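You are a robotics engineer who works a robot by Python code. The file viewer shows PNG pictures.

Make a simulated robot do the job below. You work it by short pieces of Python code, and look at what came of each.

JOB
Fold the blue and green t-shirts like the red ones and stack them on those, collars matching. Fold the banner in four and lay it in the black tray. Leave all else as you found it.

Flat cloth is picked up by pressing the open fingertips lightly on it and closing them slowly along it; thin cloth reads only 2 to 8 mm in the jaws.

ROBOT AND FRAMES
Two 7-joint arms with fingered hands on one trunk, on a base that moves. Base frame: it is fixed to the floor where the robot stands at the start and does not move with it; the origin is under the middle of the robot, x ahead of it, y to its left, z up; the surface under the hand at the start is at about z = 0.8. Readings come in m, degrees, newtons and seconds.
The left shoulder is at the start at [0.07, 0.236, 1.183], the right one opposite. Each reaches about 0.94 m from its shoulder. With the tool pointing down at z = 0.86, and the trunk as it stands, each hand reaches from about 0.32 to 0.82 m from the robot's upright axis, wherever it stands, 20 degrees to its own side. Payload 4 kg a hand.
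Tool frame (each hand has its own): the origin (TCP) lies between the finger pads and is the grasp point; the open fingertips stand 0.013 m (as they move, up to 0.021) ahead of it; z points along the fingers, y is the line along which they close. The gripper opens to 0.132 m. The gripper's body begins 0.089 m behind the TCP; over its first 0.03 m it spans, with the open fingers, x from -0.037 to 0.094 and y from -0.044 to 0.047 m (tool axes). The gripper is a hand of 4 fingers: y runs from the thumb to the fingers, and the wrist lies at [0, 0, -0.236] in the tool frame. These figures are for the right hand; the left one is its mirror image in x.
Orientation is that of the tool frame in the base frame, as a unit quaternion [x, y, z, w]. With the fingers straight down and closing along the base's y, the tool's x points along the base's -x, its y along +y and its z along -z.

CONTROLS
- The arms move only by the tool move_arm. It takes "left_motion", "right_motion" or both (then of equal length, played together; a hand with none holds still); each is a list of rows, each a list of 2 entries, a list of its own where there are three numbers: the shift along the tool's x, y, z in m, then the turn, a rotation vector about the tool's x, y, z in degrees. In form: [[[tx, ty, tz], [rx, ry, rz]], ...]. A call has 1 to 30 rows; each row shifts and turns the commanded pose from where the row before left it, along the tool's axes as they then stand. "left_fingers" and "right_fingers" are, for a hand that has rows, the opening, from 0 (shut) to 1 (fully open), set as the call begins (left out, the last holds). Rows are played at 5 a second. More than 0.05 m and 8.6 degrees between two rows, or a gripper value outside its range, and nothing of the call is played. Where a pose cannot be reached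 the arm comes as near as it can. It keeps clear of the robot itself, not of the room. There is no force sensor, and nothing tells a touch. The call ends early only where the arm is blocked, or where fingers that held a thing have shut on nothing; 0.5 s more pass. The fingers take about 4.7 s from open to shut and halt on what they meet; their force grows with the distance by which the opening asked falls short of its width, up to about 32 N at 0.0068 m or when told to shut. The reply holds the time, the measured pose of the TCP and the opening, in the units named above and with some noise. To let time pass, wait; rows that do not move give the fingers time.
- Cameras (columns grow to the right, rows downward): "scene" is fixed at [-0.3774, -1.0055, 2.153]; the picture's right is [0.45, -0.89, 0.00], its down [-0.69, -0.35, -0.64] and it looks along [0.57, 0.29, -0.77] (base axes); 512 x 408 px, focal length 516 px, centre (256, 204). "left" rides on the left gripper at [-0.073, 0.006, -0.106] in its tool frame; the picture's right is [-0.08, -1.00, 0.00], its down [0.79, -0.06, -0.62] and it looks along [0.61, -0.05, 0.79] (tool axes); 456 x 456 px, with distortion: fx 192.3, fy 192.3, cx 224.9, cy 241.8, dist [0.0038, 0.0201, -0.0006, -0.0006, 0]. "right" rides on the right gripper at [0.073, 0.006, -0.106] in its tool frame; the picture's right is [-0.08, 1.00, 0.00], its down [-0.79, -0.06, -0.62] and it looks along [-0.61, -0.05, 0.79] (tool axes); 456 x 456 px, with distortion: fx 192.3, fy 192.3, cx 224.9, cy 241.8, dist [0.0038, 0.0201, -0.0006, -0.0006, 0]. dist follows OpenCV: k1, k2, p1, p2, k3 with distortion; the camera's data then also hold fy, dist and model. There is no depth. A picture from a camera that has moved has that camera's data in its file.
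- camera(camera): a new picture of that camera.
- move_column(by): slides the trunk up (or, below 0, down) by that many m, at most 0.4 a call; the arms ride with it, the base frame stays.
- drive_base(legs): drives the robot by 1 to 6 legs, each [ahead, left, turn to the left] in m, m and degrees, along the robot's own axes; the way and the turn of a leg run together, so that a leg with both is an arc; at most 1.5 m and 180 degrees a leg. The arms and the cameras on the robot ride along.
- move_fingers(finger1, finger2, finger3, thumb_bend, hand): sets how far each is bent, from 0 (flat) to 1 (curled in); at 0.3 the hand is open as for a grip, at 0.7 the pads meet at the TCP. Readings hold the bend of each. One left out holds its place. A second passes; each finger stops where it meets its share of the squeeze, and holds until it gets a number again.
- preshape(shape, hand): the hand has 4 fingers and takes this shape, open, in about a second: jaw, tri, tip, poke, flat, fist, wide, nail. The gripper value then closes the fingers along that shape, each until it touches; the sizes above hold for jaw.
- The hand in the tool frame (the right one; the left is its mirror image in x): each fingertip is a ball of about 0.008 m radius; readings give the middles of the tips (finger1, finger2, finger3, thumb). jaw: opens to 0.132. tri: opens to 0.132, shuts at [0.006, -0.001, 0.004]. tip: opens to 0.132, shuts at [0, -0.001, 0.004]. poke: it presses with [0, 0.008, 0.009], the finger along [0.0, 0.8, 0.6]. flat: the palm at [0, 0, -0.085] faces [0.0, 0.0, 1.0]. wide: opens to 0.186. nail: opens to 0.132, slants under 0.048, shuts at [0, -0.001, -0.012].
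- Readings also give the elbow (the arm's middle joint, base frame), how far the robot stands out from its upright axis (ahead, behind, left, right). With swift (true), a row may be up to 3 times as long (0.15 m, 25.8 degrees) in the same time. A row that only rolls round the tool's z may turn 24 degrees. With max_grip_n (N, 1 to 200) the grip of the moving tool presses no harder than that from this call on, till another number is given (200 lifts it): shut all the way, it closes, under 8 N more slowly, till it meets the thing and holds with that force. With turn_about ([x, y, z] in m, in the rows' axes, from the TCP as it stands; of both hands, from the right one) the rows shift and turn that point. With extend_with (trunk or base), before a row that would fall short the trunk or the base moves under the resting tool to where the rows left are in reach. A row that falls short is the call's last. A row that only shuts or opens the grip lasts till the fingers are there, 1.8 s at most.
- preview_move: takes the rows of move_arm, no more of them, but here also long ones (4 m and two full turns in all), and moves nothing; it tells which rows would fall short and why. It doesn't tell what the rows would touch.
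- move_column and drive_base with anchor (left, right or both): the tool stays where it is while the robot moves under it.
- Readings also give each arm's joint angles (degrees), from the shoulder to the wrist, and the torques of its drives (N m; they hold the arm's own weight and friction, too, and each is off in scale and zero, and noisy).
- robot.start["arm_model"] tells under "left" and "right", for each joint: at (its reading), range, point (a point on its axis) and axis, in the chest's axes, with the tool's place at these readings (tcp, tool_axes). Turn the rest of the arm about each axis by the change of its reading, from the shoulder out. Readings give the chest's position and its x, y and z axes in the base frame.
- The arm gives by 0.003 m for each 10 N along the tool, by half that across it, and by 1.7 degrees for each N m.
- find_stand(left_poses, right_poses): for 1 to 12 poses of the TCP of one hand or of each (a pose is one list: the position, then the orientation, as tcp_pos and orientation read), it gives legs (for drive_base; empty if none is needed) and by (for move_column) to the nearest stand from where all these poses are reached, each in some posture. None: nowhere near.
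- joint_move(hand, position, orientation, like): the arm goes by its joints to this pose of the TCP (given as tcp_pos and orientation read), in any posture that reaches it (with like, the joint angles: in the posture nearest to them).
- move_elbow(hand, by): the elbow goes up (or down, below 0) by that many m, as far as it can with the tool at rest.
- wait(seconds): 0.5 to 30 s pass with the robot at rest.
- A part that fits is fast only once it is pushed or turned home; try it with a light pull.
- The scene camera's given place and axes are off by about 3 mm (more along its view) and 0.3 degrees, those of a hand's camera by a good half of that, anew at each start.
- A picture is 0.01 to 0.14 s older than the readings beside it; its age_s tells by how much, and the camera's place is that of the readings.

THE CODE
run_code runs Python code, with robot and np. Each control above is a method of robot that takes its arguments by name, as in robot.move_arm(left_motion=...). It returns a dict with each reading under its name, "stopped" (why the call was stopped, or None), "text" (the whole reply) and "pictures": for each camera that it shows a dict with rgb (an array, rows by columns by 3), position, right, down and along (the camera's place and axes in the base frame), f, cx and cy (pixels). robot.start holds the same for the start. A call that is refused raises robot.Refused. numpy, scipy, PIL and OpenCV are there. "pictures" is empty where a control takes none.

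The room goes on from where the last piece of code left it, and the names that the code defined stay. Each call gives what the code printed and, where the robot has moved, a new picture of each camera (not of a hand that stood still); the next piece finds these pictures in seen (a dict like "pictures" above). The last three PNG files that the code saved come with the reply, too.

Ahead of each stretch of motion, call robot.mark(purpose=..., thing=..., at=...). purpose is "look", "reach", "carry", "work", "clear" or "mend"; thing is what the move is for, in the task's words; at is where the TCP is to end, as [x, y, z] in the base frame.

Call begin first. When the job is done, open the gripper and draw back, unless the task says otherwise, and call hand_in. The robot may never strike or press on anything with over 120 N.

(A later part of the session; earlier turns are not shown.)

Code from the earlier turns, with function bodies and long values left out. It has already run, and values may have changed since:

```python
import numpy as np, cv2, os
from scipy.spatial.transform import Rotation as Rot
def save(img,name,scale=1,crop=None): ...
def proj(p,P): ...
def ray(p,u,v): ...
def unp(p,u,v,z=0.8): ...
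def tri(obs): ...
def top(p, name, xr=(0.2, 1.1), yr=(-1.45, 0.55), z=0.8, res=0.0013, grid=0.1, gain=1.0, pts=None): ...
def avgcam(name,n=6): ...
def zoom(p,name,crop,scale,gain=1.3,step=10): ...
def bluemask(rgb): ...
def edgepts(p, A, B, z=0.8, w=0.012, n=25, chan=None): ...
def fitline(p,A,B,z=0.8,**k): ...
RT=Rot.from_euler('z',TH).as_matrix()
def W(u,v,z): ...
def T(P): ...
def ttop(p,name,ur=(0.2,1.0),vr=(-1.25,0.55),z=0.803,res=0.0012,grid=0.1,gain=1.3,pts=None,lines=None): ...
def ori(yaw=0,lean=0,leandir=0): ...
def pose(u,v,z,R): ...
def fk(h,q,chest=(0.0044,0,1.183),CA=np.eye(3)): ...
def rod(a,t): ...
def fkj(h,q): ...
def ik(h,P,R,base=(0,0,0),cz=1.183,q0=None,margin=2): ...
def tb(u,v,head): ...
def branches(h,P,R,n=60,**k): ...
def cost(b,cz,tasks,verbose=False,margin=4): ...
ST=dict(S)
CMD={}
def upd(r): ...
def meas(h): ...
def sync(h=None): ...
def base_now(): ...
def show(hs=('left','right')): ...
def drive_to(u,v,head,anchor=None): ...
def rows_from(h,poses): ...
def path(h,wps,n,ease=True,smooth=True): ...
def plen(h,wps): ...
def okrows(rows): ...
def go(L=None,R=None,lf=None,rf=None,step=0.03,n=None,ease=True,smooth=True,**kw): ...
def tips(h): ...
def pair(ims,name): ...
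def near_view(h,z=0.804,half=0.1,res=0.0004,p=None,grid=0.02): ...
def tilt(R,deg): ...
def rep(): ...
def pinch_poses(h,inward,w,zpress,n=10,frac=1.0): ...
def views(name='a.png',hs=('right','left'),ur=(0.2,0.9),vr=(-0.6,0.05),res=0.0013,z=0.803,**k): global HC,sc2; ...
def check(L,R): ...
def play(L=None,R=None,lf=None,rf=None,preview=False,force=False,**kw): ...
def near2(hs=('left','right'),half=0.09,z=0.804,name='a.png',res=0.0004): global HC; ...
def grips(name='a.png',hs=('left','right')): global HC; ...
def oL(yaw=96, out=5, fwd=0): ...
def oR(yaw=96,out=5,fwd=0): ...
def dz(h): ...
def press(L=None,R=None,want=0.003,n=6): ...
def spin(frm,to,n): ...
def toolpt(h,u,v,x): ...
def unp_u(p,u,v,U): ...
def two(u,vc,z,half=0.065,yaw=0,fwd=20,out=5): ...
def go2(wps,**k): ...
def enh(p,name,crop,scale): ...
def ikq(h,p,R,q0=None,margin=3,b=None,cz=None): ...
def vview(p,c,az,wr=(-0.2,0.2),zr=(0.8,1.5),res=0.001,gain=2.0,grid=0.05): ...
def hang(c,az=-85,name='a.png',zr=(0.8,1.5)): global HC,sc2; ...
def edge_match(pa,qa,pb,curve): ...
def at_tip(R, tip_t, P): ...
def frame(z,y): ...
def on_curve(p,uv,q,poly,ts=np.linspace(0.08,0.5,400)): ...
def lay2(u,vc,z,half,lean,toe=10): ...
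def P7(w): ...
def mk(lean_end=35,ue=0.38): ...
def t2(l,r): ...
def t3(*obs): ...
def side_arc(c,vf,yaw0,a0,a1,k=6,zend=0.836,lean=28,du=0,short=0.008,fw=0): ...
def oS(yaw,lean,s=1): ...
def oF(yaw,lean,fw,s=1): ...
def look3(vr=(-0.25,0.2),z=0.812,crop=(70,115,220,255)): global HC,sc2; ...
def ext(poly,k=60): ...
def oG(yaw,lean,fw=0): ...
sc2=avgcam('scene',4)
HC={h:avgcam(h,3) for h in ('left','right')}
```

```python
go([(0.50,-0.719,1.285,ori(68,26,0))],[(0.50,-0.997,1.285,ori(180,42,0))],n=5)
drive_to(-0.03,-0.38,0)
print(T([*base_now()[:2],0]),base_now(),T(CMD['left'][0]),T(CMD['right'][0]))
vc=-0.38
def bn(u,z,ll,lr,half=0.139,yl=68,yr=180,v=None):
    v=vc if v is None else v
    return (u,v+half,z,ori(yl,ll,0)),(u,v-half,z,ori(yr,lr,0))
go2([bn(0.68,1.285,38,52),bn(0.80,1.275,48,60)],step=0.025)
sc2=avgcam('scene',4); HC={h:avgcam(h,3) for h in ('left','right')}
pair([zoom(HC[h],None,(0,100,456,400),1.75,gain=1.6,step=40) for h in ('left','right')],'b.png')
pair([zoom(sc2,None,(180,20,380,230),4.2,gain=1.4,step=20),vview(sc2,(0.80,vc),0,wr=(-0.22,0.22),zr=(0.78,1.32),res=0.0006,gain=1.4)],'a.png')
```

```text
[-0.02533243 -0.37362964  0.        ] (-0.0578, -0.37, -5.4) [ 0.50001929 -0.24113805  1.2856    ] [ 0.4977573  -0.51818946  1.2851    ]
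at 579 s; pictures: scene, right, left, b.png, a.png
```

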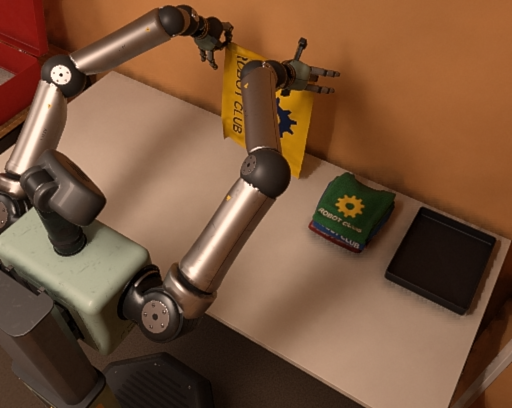

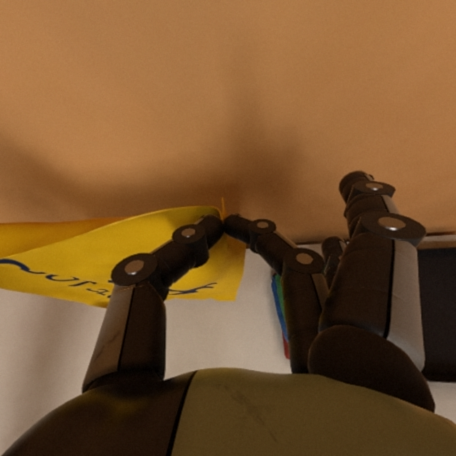

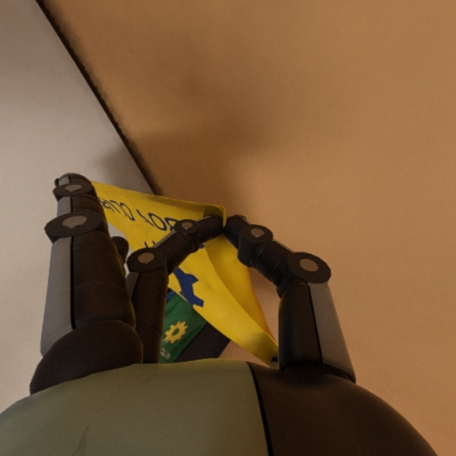

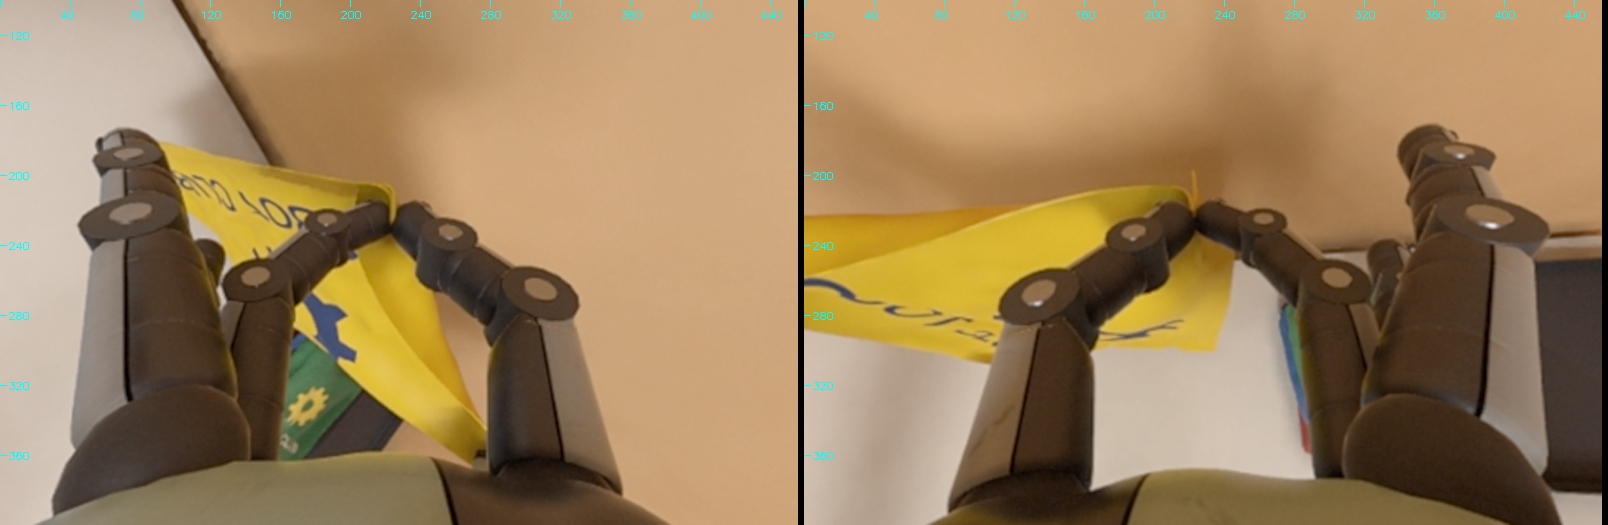

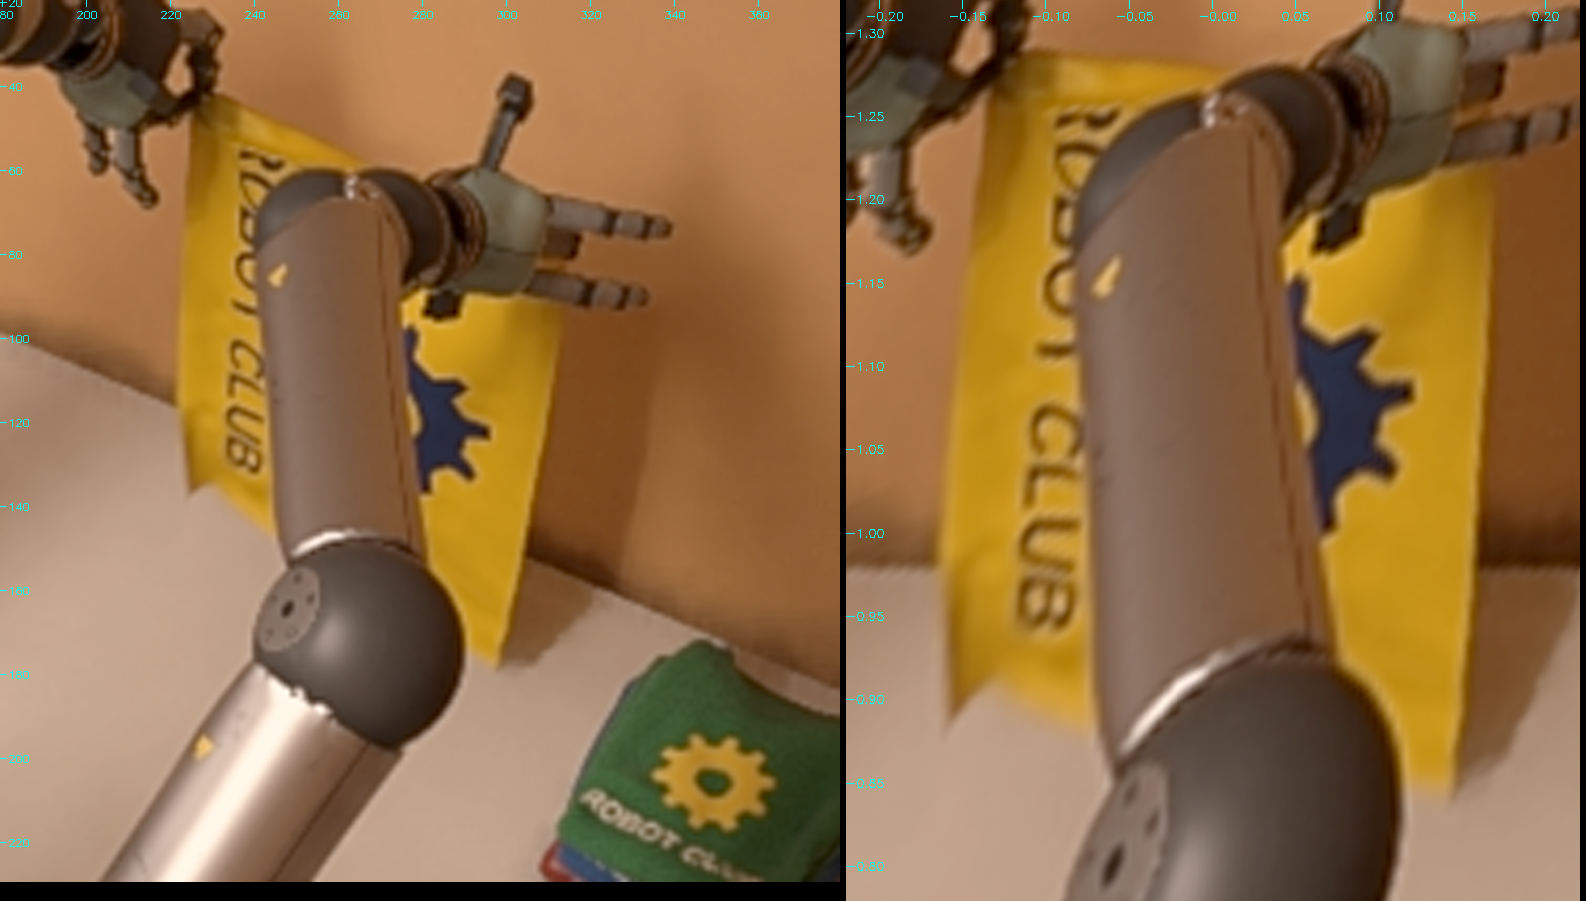

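```python
t3((sc2,298,178),(HC['right'],235,300))
wp=[bn(0.755,1.235,44,55),bn(0.675,1.195,36,45),bn(0.56,1.12,22,28),bn(0.44,1.025,10,13),bn(0.335,0.93,0,2)]
go2(wp,step=0.024)
sc2=avgcam('scene',4); HC={h:avgcam(h,3) for h in ('left','right')}
pair([zoom(HC[h],None,(0,0,456,400),1.75,gain=1.6,step=40) for h in ('left','right')],'b.png')
pair([ttop(q,None,ur=(0.3,0.85),vr=(-0.6,-0.15),res=0.0009,gain=1.4,z=0.803,grid=0.05) for q in (HC['left'],HC['right'],sc2)],'a.png')
```

```text
[ 0.797 -0.52   0.848] [array([-1.3, -0.1]), array([ 1.4, -0.8])]
at 585 s; pictures: scene, right, left, b.png, a.png
```

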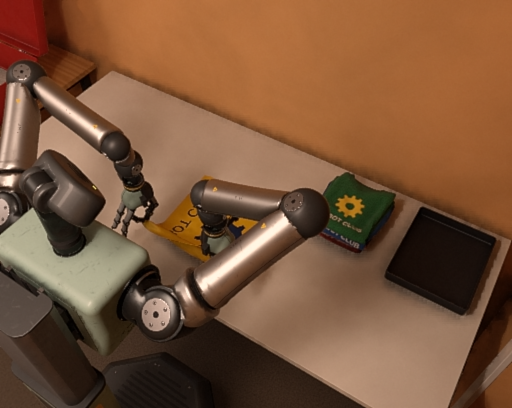

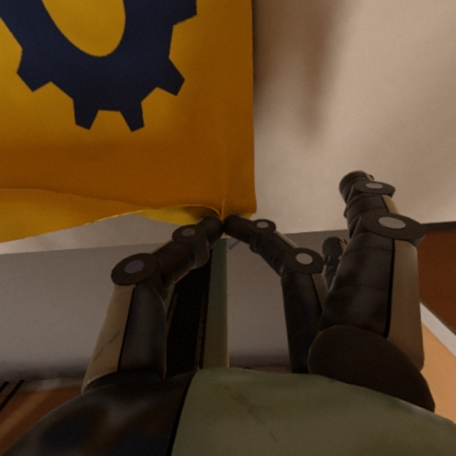

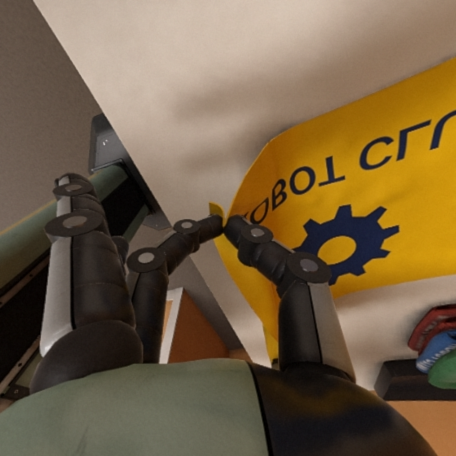

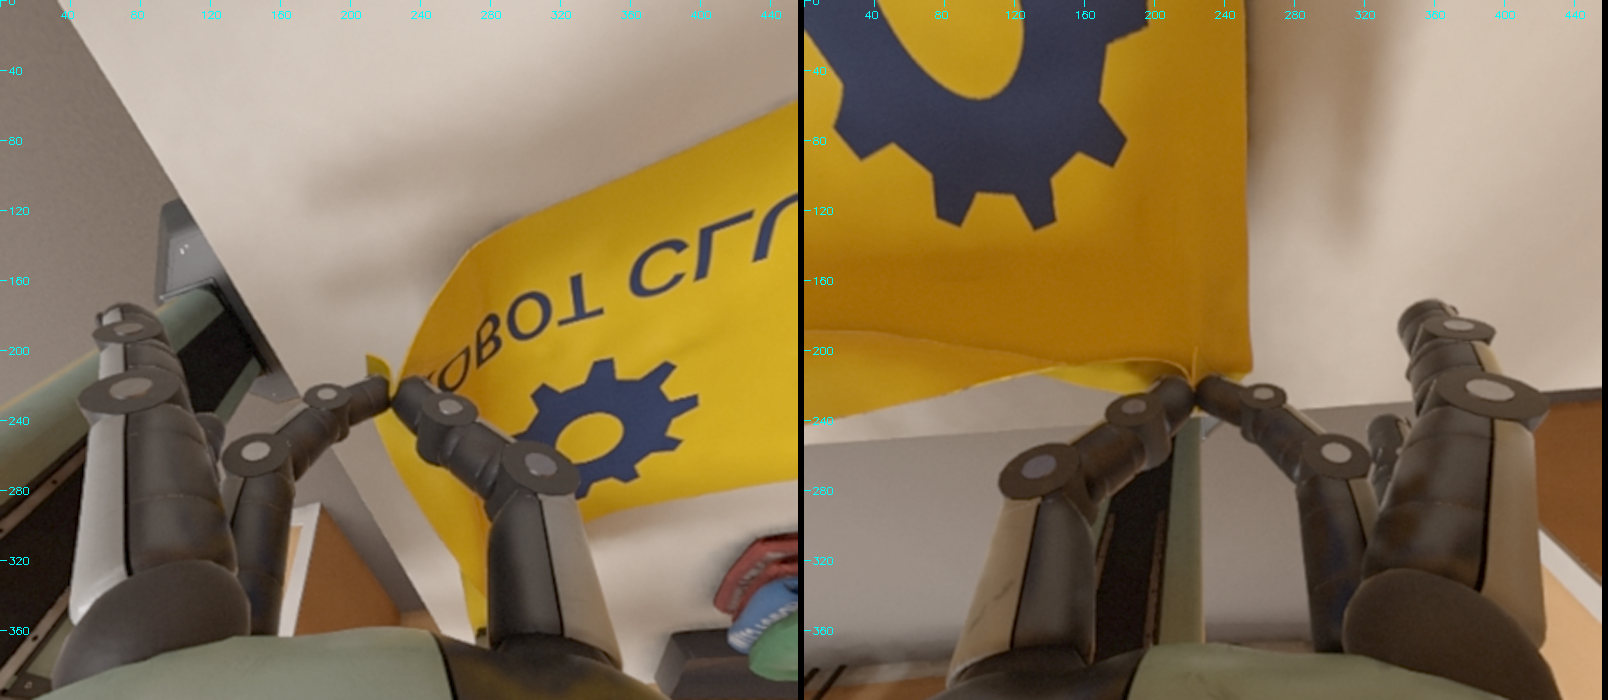

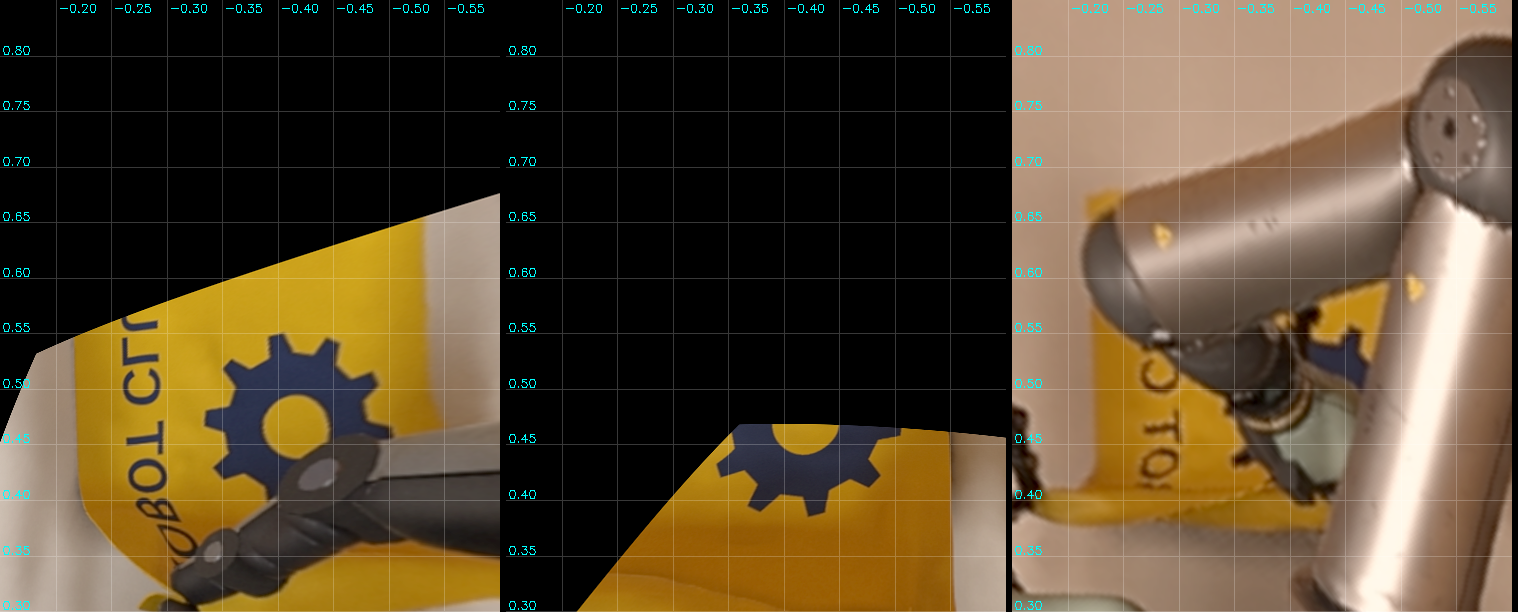

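```python
robot.mark(purpose='work',thing='banner',at=list(map(float,W(0.664,-0.507,0.82))))
go([(0.37,-0.238,0.948,ori(68,0,0)),(0.425,-0.235,0.958,ori(68,0,0))],[(0.37,-0.516,0.955,ori(180,2,0)),(0.43,-0.513,0.97,ori(180,2,0))],n=5)
drive_to(0.06,-0.375,0)
print(T(CMD['left'][0]),T(CMD['right'][0]))
go([(0.565,-0.231,0.925,ori(70,-8,0)),(0.605,-0.23,0.875,ori(72,-14,0))],[(0.575,-0.509,0.935,ori(180,0,0)),(0.62,-0.508,0.88,ori(180,0,0))],n=7)
sc2=avgcam('scene',4); HC={h:avgcam(h,3) for h in ('left','right')}
pair([zoom(HC[h],None,(0,0,456,400),1.75,gain=1.6,step=40) for h in ('left','right')],'b.png')
pair([ttop(q,None,ur=(0.42,0.74),vr=(-0.58,-0.18),res=0.0008,gain=1.4,z=0.803,grid=0.05) for q in (HC['left'],HC['right'],sc2)],'a.png')
```

```text
[ 0.51031505 -0.23260826  0.9579    ] [ 0.5160662  -0.50946052  0.9709    ]
at 592 s; pictures: scene, right, left, b.png, a.png
```

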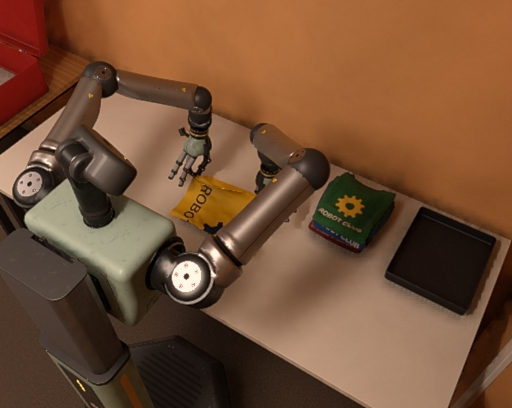

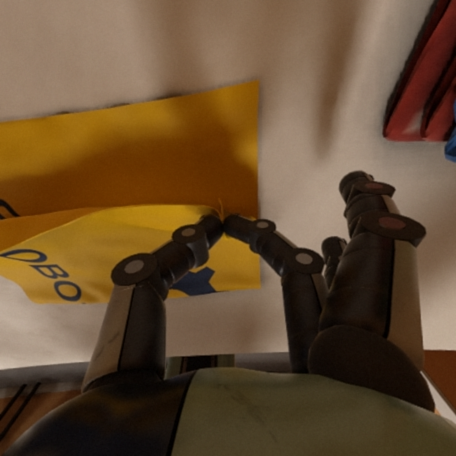

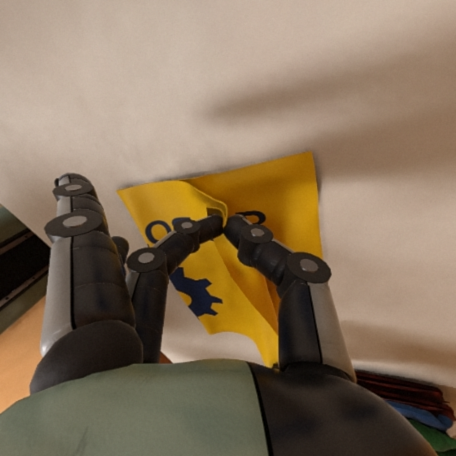

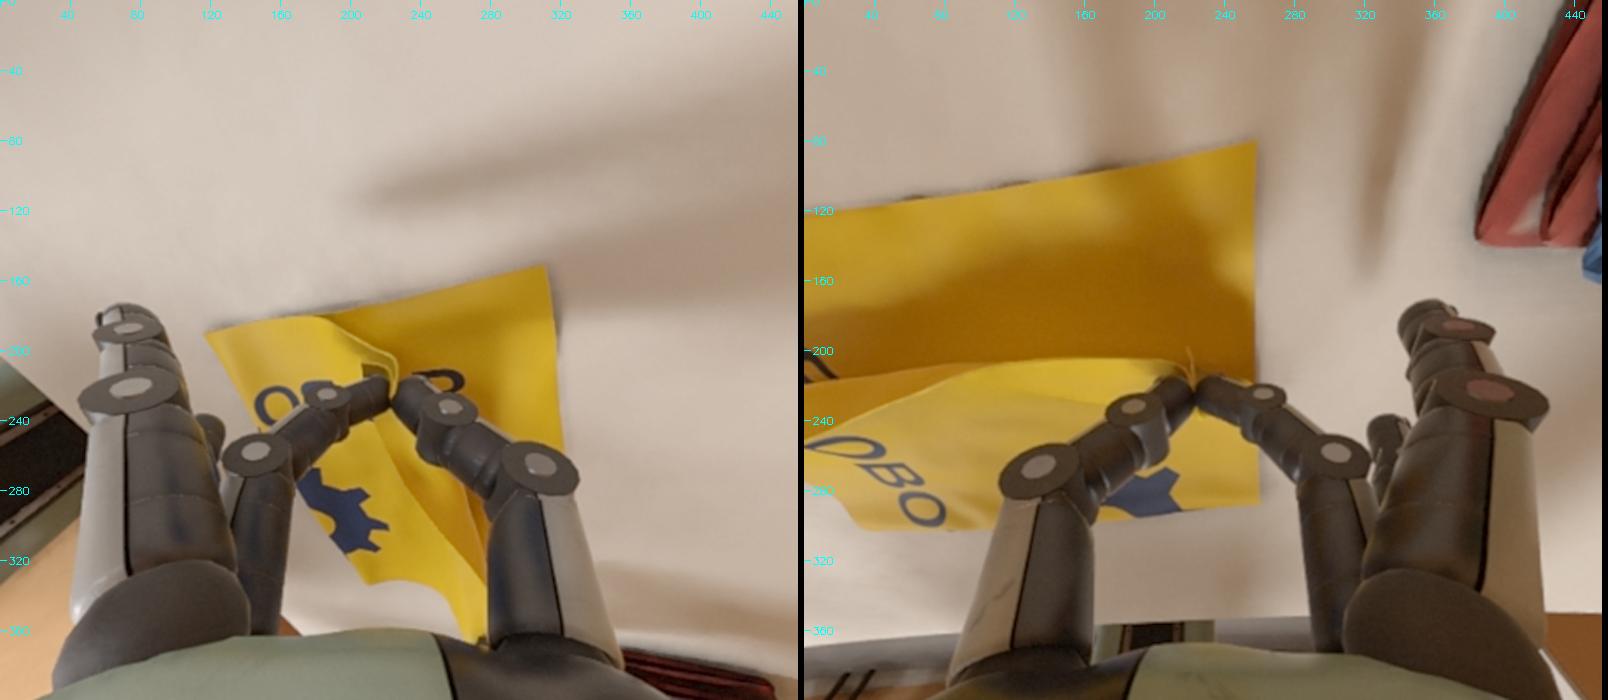

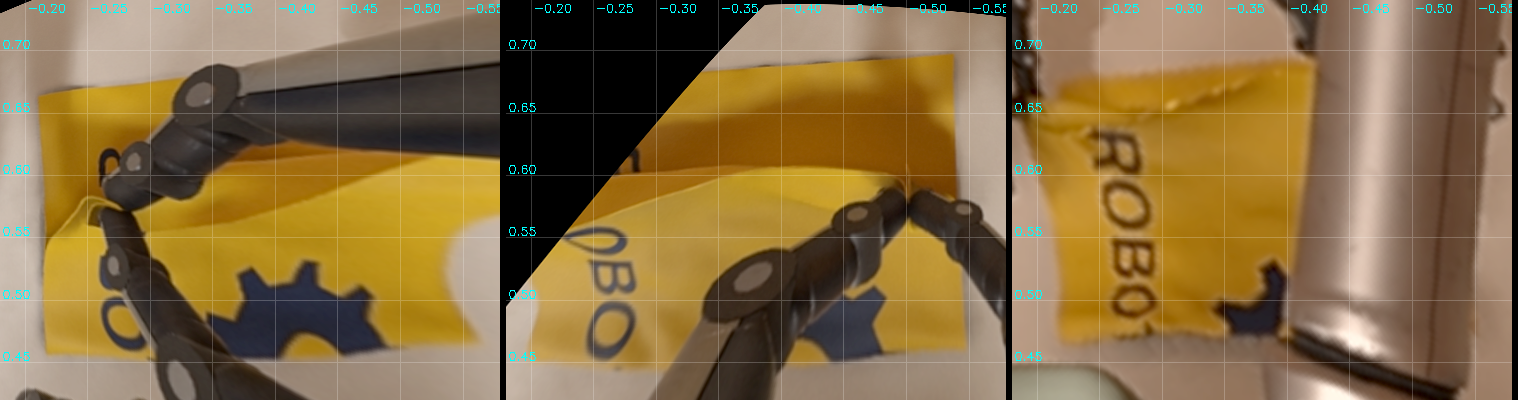

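```python
go([(0.63,-0.229,0.845,ori(74,-16,0)),(0.643,-0.228,0.824,ori(76,-16,0))],[(0.658,-0.506,0.848,ori(182,0,0)),(0.68,-0.505,0.822,ori(184,0,0))],n=6)
sc2=avgcam('scene',4); HC={h:avgcam(h,3) for h in ('left','right')}
pair([zoom(HC[h],None,(0,100,456,400),1.75,gain=1.6,step=40) for h in ('left','right')],'b.png')
pair([ttop(q,None,ur=(0.42,0.74),vr=(-0.58,-0.18),res=0.0008,gain=1.4,z=0.805,grid=0.05) for q in (HC['left'],HC['right'],sc2)],'a.png')
```

```text
at 594 s; pictures: scene, right, left, b.png, a.png
```

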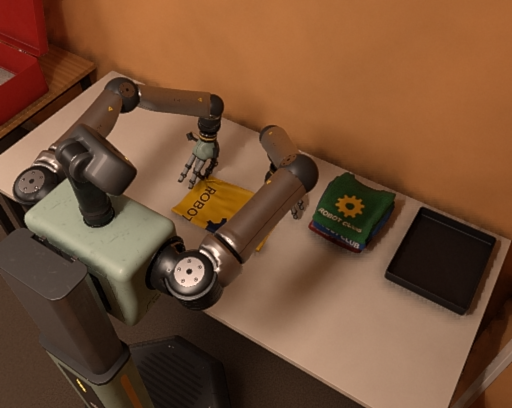

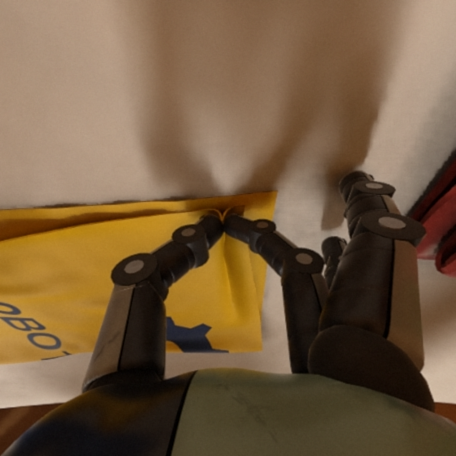

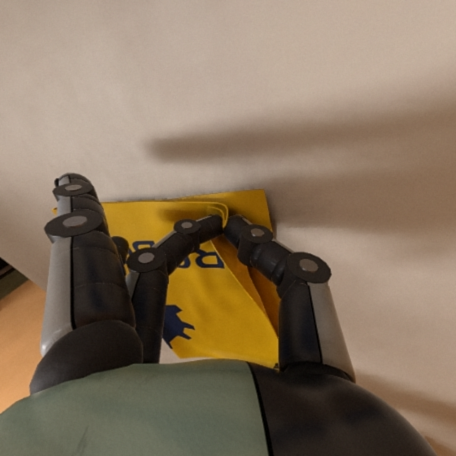

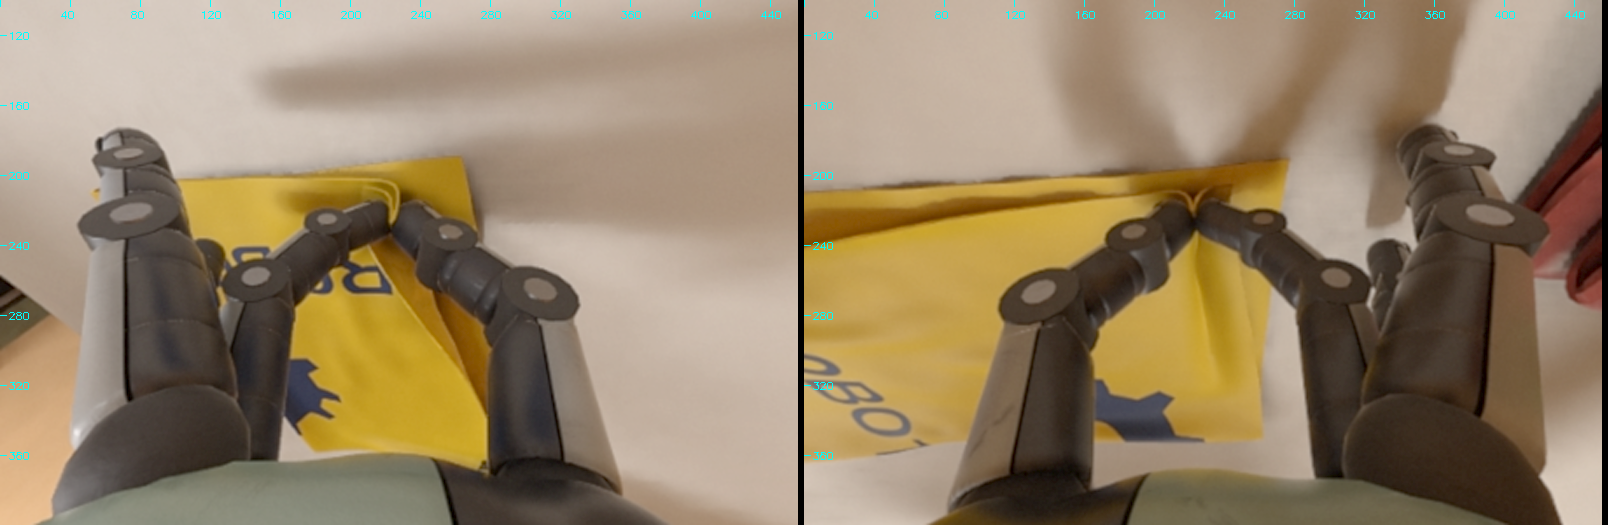

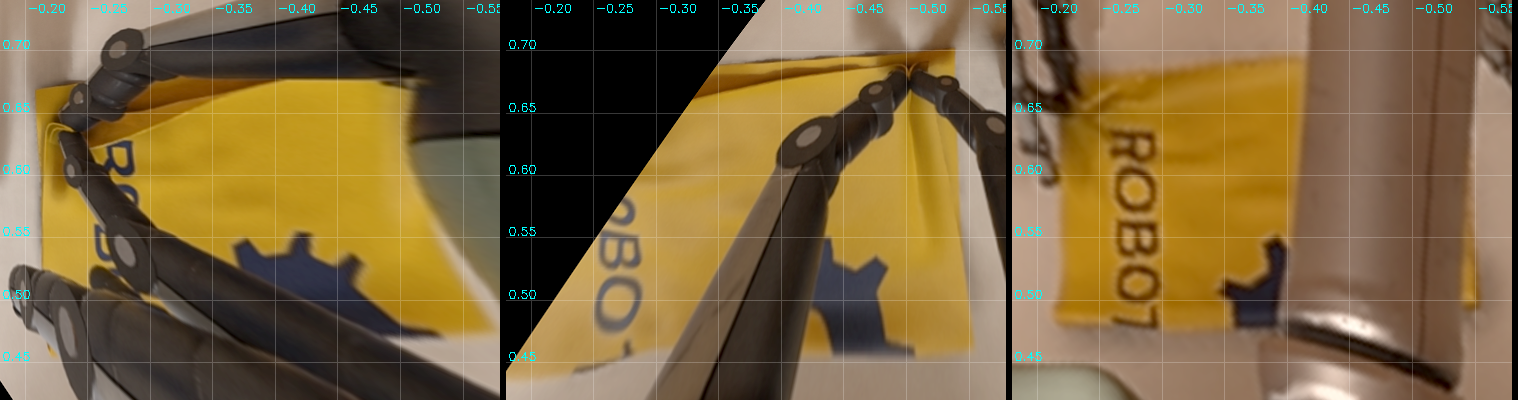

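```python
robot.mark(purpose='clear',thing='banner',at=list(map(float,W(0.67,-0.50,0.88))))
go([(0.645,-0.227,0.822,ori(76,-16,0))],[(0.681,-0.507,0.819,ori(184,0,0))],n=5,lf=0.028,rf=0.028)
go([(0.65,-0.226,0.85,ori(76,-12,0)),(0.64,-0.228,0.885,ori(76,-4,0))],[(0.681,-0.507,0.85,ori(184,0,0)),(0.66,-0.505,0.89,ori(180,0,0))],n=5)
sc2=avgcam('scene',4); HC={h:avgcam(h,3) for h in ('left','right')}
pair([zoom(HC[h],None,(0,60,456,360),1.75,gain=1.6,step=40) for h in ('left','right')],'b.png')
pair([ttop(q,None,ur=(0.42,0.74),vr=(-0.58,-0.18),res=0.0008,gain=1.4,z=0.805,grid=0.05) for q in (HC['left'],HC['right'],sc2)],'a.png')
```

```text
at 597 s; pictures: scene, right, left, b.png, a.png
```

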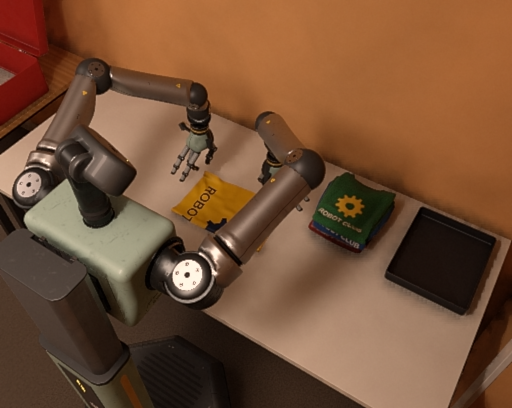

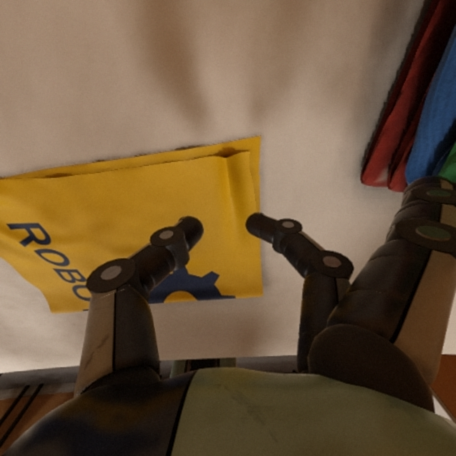

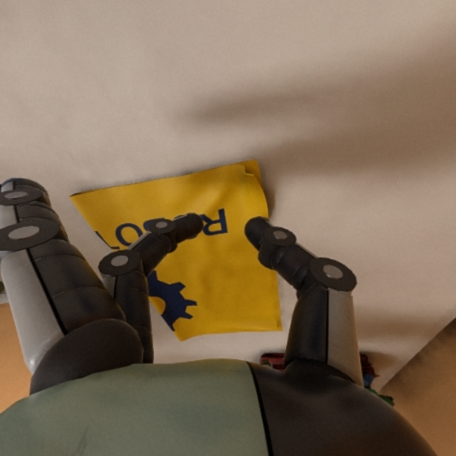

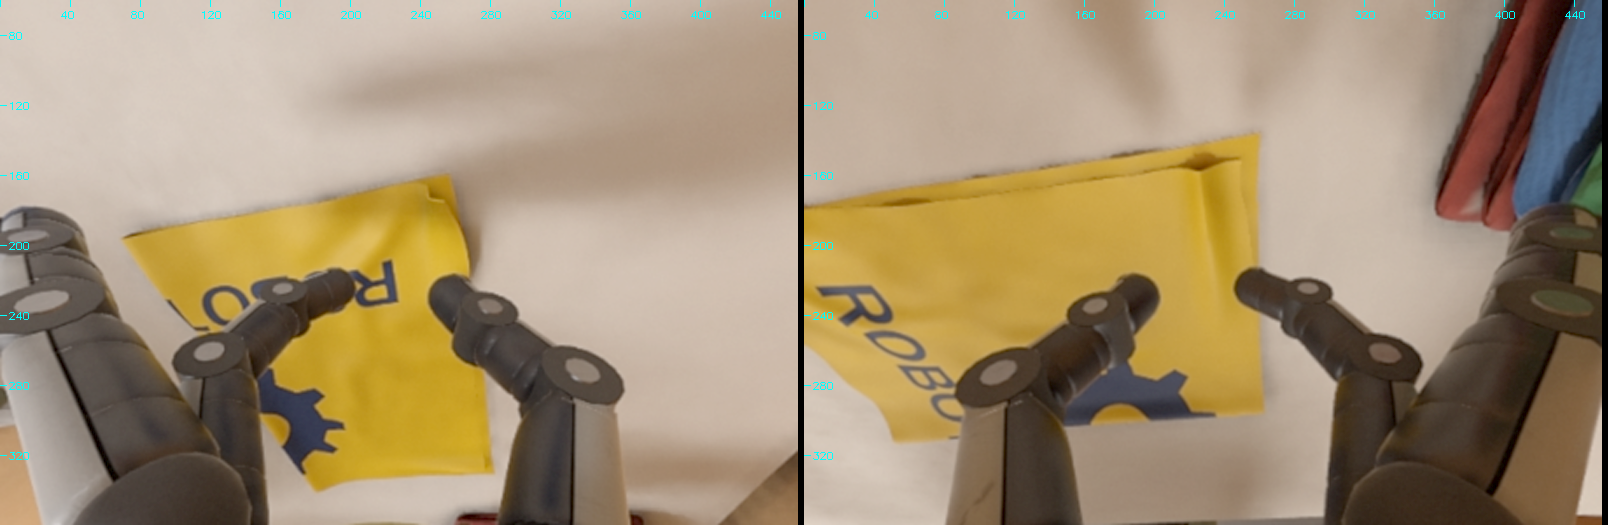

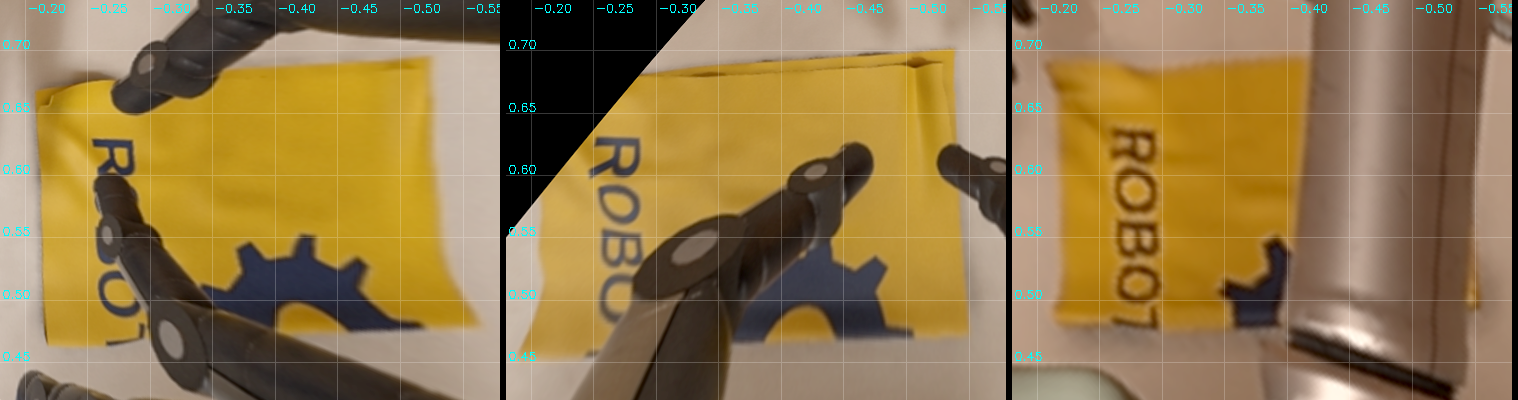

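```python
def fn(u,v,z,half=0.0735,yaw=2,tl=0,ll=5,lr=-2):
    """L near, R far, thumbs toward +v; tl: fingers lean toward -v; ll, lr: fingers lean toward +u"""
    a=np.radians(yaw); du,dv=np.cos(a)*half,np.sin(a)*half
    def o(l): return Rot.from_rotvec(RT@np.array([0,-1,0])*np.radians(l))*ori(180+yaw,tl,yaw-90)
    return (u-du,v-dv,z,o(ll)),(u+du,v+dv,z,o(lr))
w=fn(0.5835,-0.378,0.812)
print(ikq('left',w[0][:3],w[0][3]),ikq('right',w[1][:3],w[1][3]))
for bv in (-0.75,-0.82,-0.9):
    print('base',bv)
    for h,k in (('left',0),('right',1)):
        q=ikq(h,w[k][:3],w[k][3])[0]
        for ww in (fn(0.762,-1.14,1.02,ll=18,lr=12,yaw=0,tl=20),fn(0.762,-1.05,0.95,ll=18,lr=12,yaw=0,tl=20),fn(0.762,-0.97,0.85,ll=15,lr=10,yaw=0,tl=15)):
            o=ikq(h,ww[k][:3],ww[k][3],q0=q,b=tb(0.135,bv,0)); q=o[0]; print('  ',h,o)
# side wall: foot of the skirting seen earlier in the scene camera
print([T(unp(sc2,*p,0.0)).round(2) for p in [(512,340),(455,408)]])
zoom(sc2,'a.png',(400,150,512,408),3.5,gain=1.5,step=20)
```

```text
([92, 11, -104, 106, -77, -6, 97], np.float64(0.0), np.float64(0.0), array([ 0.48, -0.11,  1.19])) ([98, -2, -120, 63, -67, 22, -115], np.float64(0.0), np.float64(0.0), array([ 0.48, -0.57,  1.22]))
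base -0.75
   left ([103, -20, -92, 61, -55, -2, 80], np.float64(0.035), np.float64(13.1), array([ 0.51, -0.66,  1.26]))
   left ([97, -20, -91, 59, -66, -6, 76], np.float64(0.003), np.float64(1.2), array([ 0.52, -0.66,  1.22]))
   left ([88, -12, -96, 66, -66, -10, 75], np.float64(0.0), np.float64(0.0), array([ 0.54, -0.62,  1.17]))
   right ([121, 23, -136, 62, -76, 16, -146], np.float64(0.0), np.float64(0.0), array([ 0.5 , -1.1 ,  1.33]))
   right ([114, 17, -132, 66, -74, 12, -133], np.float64(0.0), np.float64(0.0), array([ 0.52, -1.06,  1.3 ]))
   right ([103, 10, -130, 60, -68, 12, -128], np.float64(0.0), np.float64(0.0), array([ 0.55, -1.02,  1.24]))
base -0.82
   left ([108, -20, -94, 60, -62, 5, 82], np.float64(0.01), np.float64(4.1), array([ 0.51, -0.73,  1.28]))
   left ([102, -9, -98, 76, -62, -2, 84], np.float64(0.0), np.float64(0.0), array([ 0.54, -0.67,  1.25]))
   left ([94, -1, -103, 83, -61, -7, 81], np.float64(0.0), np.float64(0.0), array([ 0.55, -0.62,  1.2 ]))
   right ([120, 17, -134, 63, -78, 18, -139], np.float64(0.0), np.float64(0.0), array([ 0.51, -1.13,  1.34]))
   right ([112, 9, -129, 62, -77, 14, -129], np.float64(0.0), np.float64(0.0), array([ 0.53, -1.09,  1.3 ]))
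   right ([100, 1, -129, 52, -71, 15, -126], np.float64(0.0), np.float64(0.0), array([ 0.55, -1.03,  1.23]))
base -0.9
   left ([108, -11, -92, 71, -69, 3, 83], np.float64(0.0), np.float64(0.0), array([ 0.52, -0.76,  1.29]))
   left ([100, 5, -95, 91, -65, -5, 83], np.float64(0.0), np.float64(0.0), array([ 0.55, -0.67,  1.25]))
   left ([93, 13, -101, 94, -62, -10, 78], np.float64(0.0), np.float64(0.0), array([ 0.55, -0.62,  1.2 ]))
   right ([119, 8, -133, 61, -79, 22, -133], np.float64(0.0), np.float64(0.0), array([ 0.52, -1.16,  1.34]))
   right ([110, -3, -130, 54, -79, 19, -126], np.float64(0.0), np.float64(0.0), array([ 0.54, -1.1 ,  1.29]))
   right ([96, -14, -132, 35, -74, 22, -127], np.float64(0.0), np.float64(0.0), array([ 0.54, -1.03,  1.2 ]))
[array([ 1.16, -1.47,  0.  ]), array([ 0.73, -1.35,  0.  ])]
at 597 s; pictures: a.png
```

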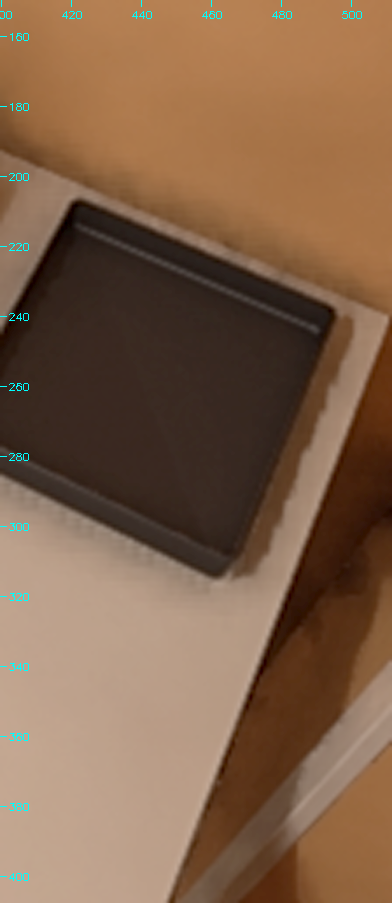

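```python
robot.mark(purpose='reach',thing='banner',at=list(map(float,W(0.657,-0.3755,0.812))))
w=fn(0.5835,-0.378,0.86)
go([(0.55,-0.27,0.895,ori(120,2,0)),(0.51,-0.35,0.885,ori(170,5,0)),w[0]],[(0.665,-0.46,0.895,ori(180)),(0.662,-0.41,0.885,ori(181)),w[1]],step=0.03,lf=0.04,rf=0.04)
sc2=avgcam('scene',4); HC={h:avgcam(h,4) for h in ('left','right')}
pair([zoom(HC[h],None,(0,60,456,400),1.75,gain=1.6,step=40) for h in ('left','right')],'b.png')
pair([ttop(q,None,ur=(0.42,0.74),vr=(-0.58,-0.18),res=0.0008,gain=1.4,z=0.807,grid=0.05) for q in (HC['left'],HC['right'],sc2)],'a.png')
print(ST['left_width'],ST['right_width'])
```

```text
0.0407 0.0403
at 602 s; pictures: scene, right, left, b.png, a.png
```

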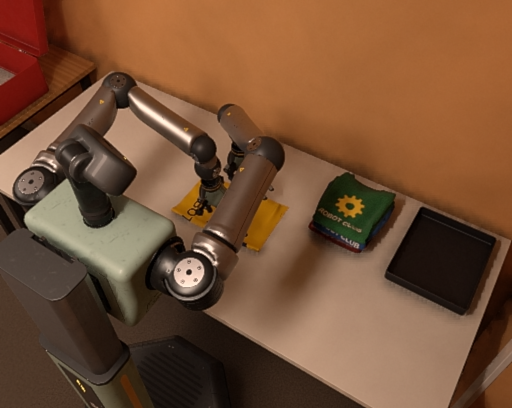

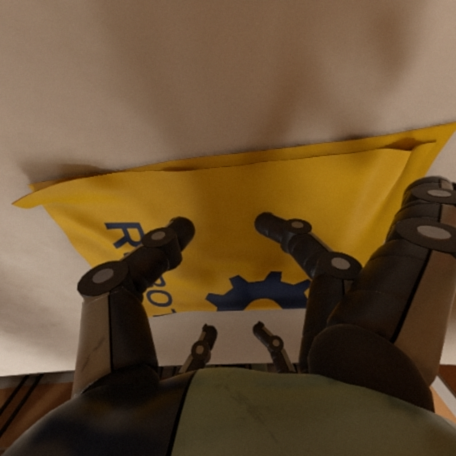

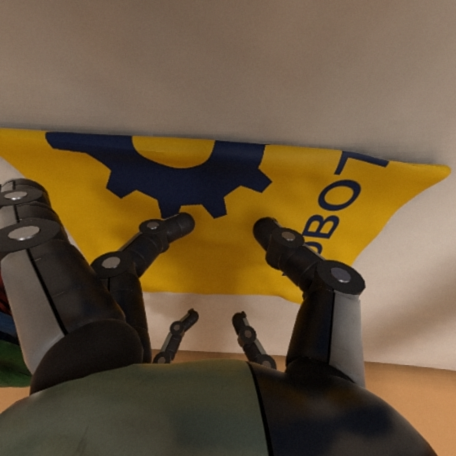

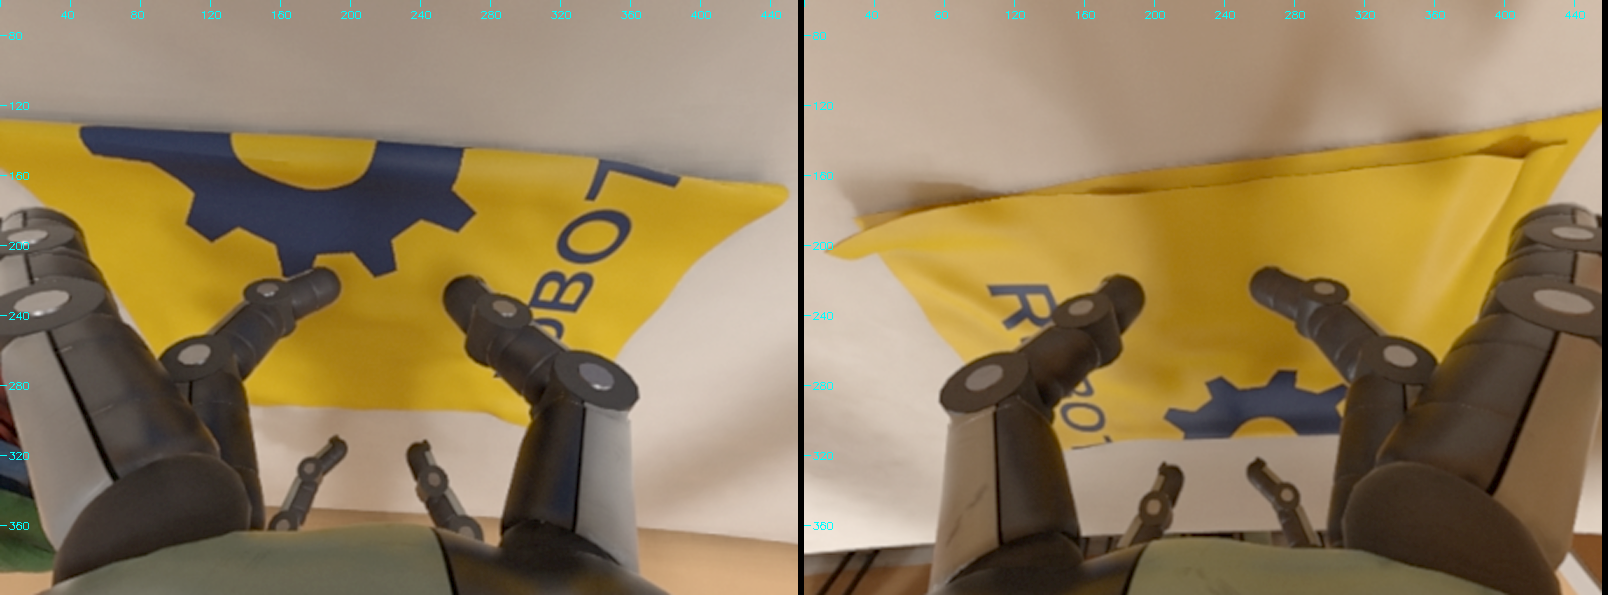

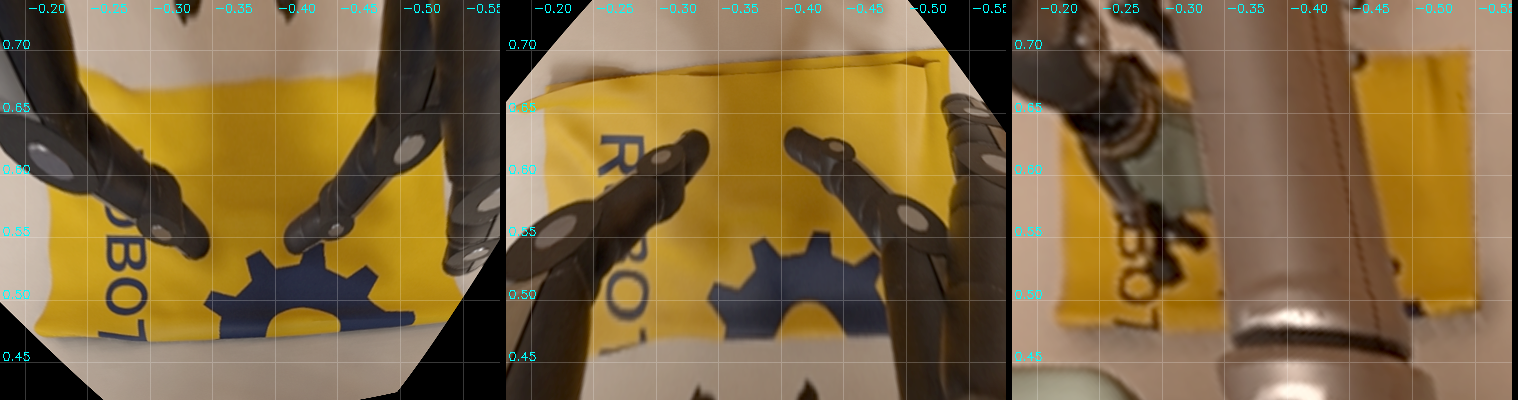

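```python
w=fn(0.582,-0.3795,0.812,half=0.076,yaw=2.6,ll=4,lr=-2)
Z=press(w[0],w[1],want=0.0025,n=4); print(Z)
robot.mark(purpose='work',thing='banner',at=list(map(float,W(0.657,-0.376,1.02))))
PL=pinch_poses('left',(0,1),0.04,Z['left'],n=11,frac=0.0); PR=pinch_poses('right',(0,1),0.04,Z['right'],n=11,frac=0.0)
play(PL,PR,lf=0,rf=0,max_grip_n=13)
go2([fn(0.582,-0.3795,0.86,half=0.076,yaw=2.6,ll=4,lr=-2)],n=4)
print(ST['left_width'],ST['right_width'])
sc2=avgcam('scene',4); HC={h:avgcam(h,3) for h in ('left','right')}
pair([zoom(HC[h],None,(0,60,456,400),1.75,gain=1.6,step=40) for h in ('left','right')],'b.png')
```

```text
left z 0.8120 lag 1.6; right z 0.8120 lag 4.3; 
{'left': np.float64(0.8111000000000005), 'right': np.float64(0.8138000000000004)}
0.0068 0.0022
at 608 s; pictures: scene, right, left, b.png
```

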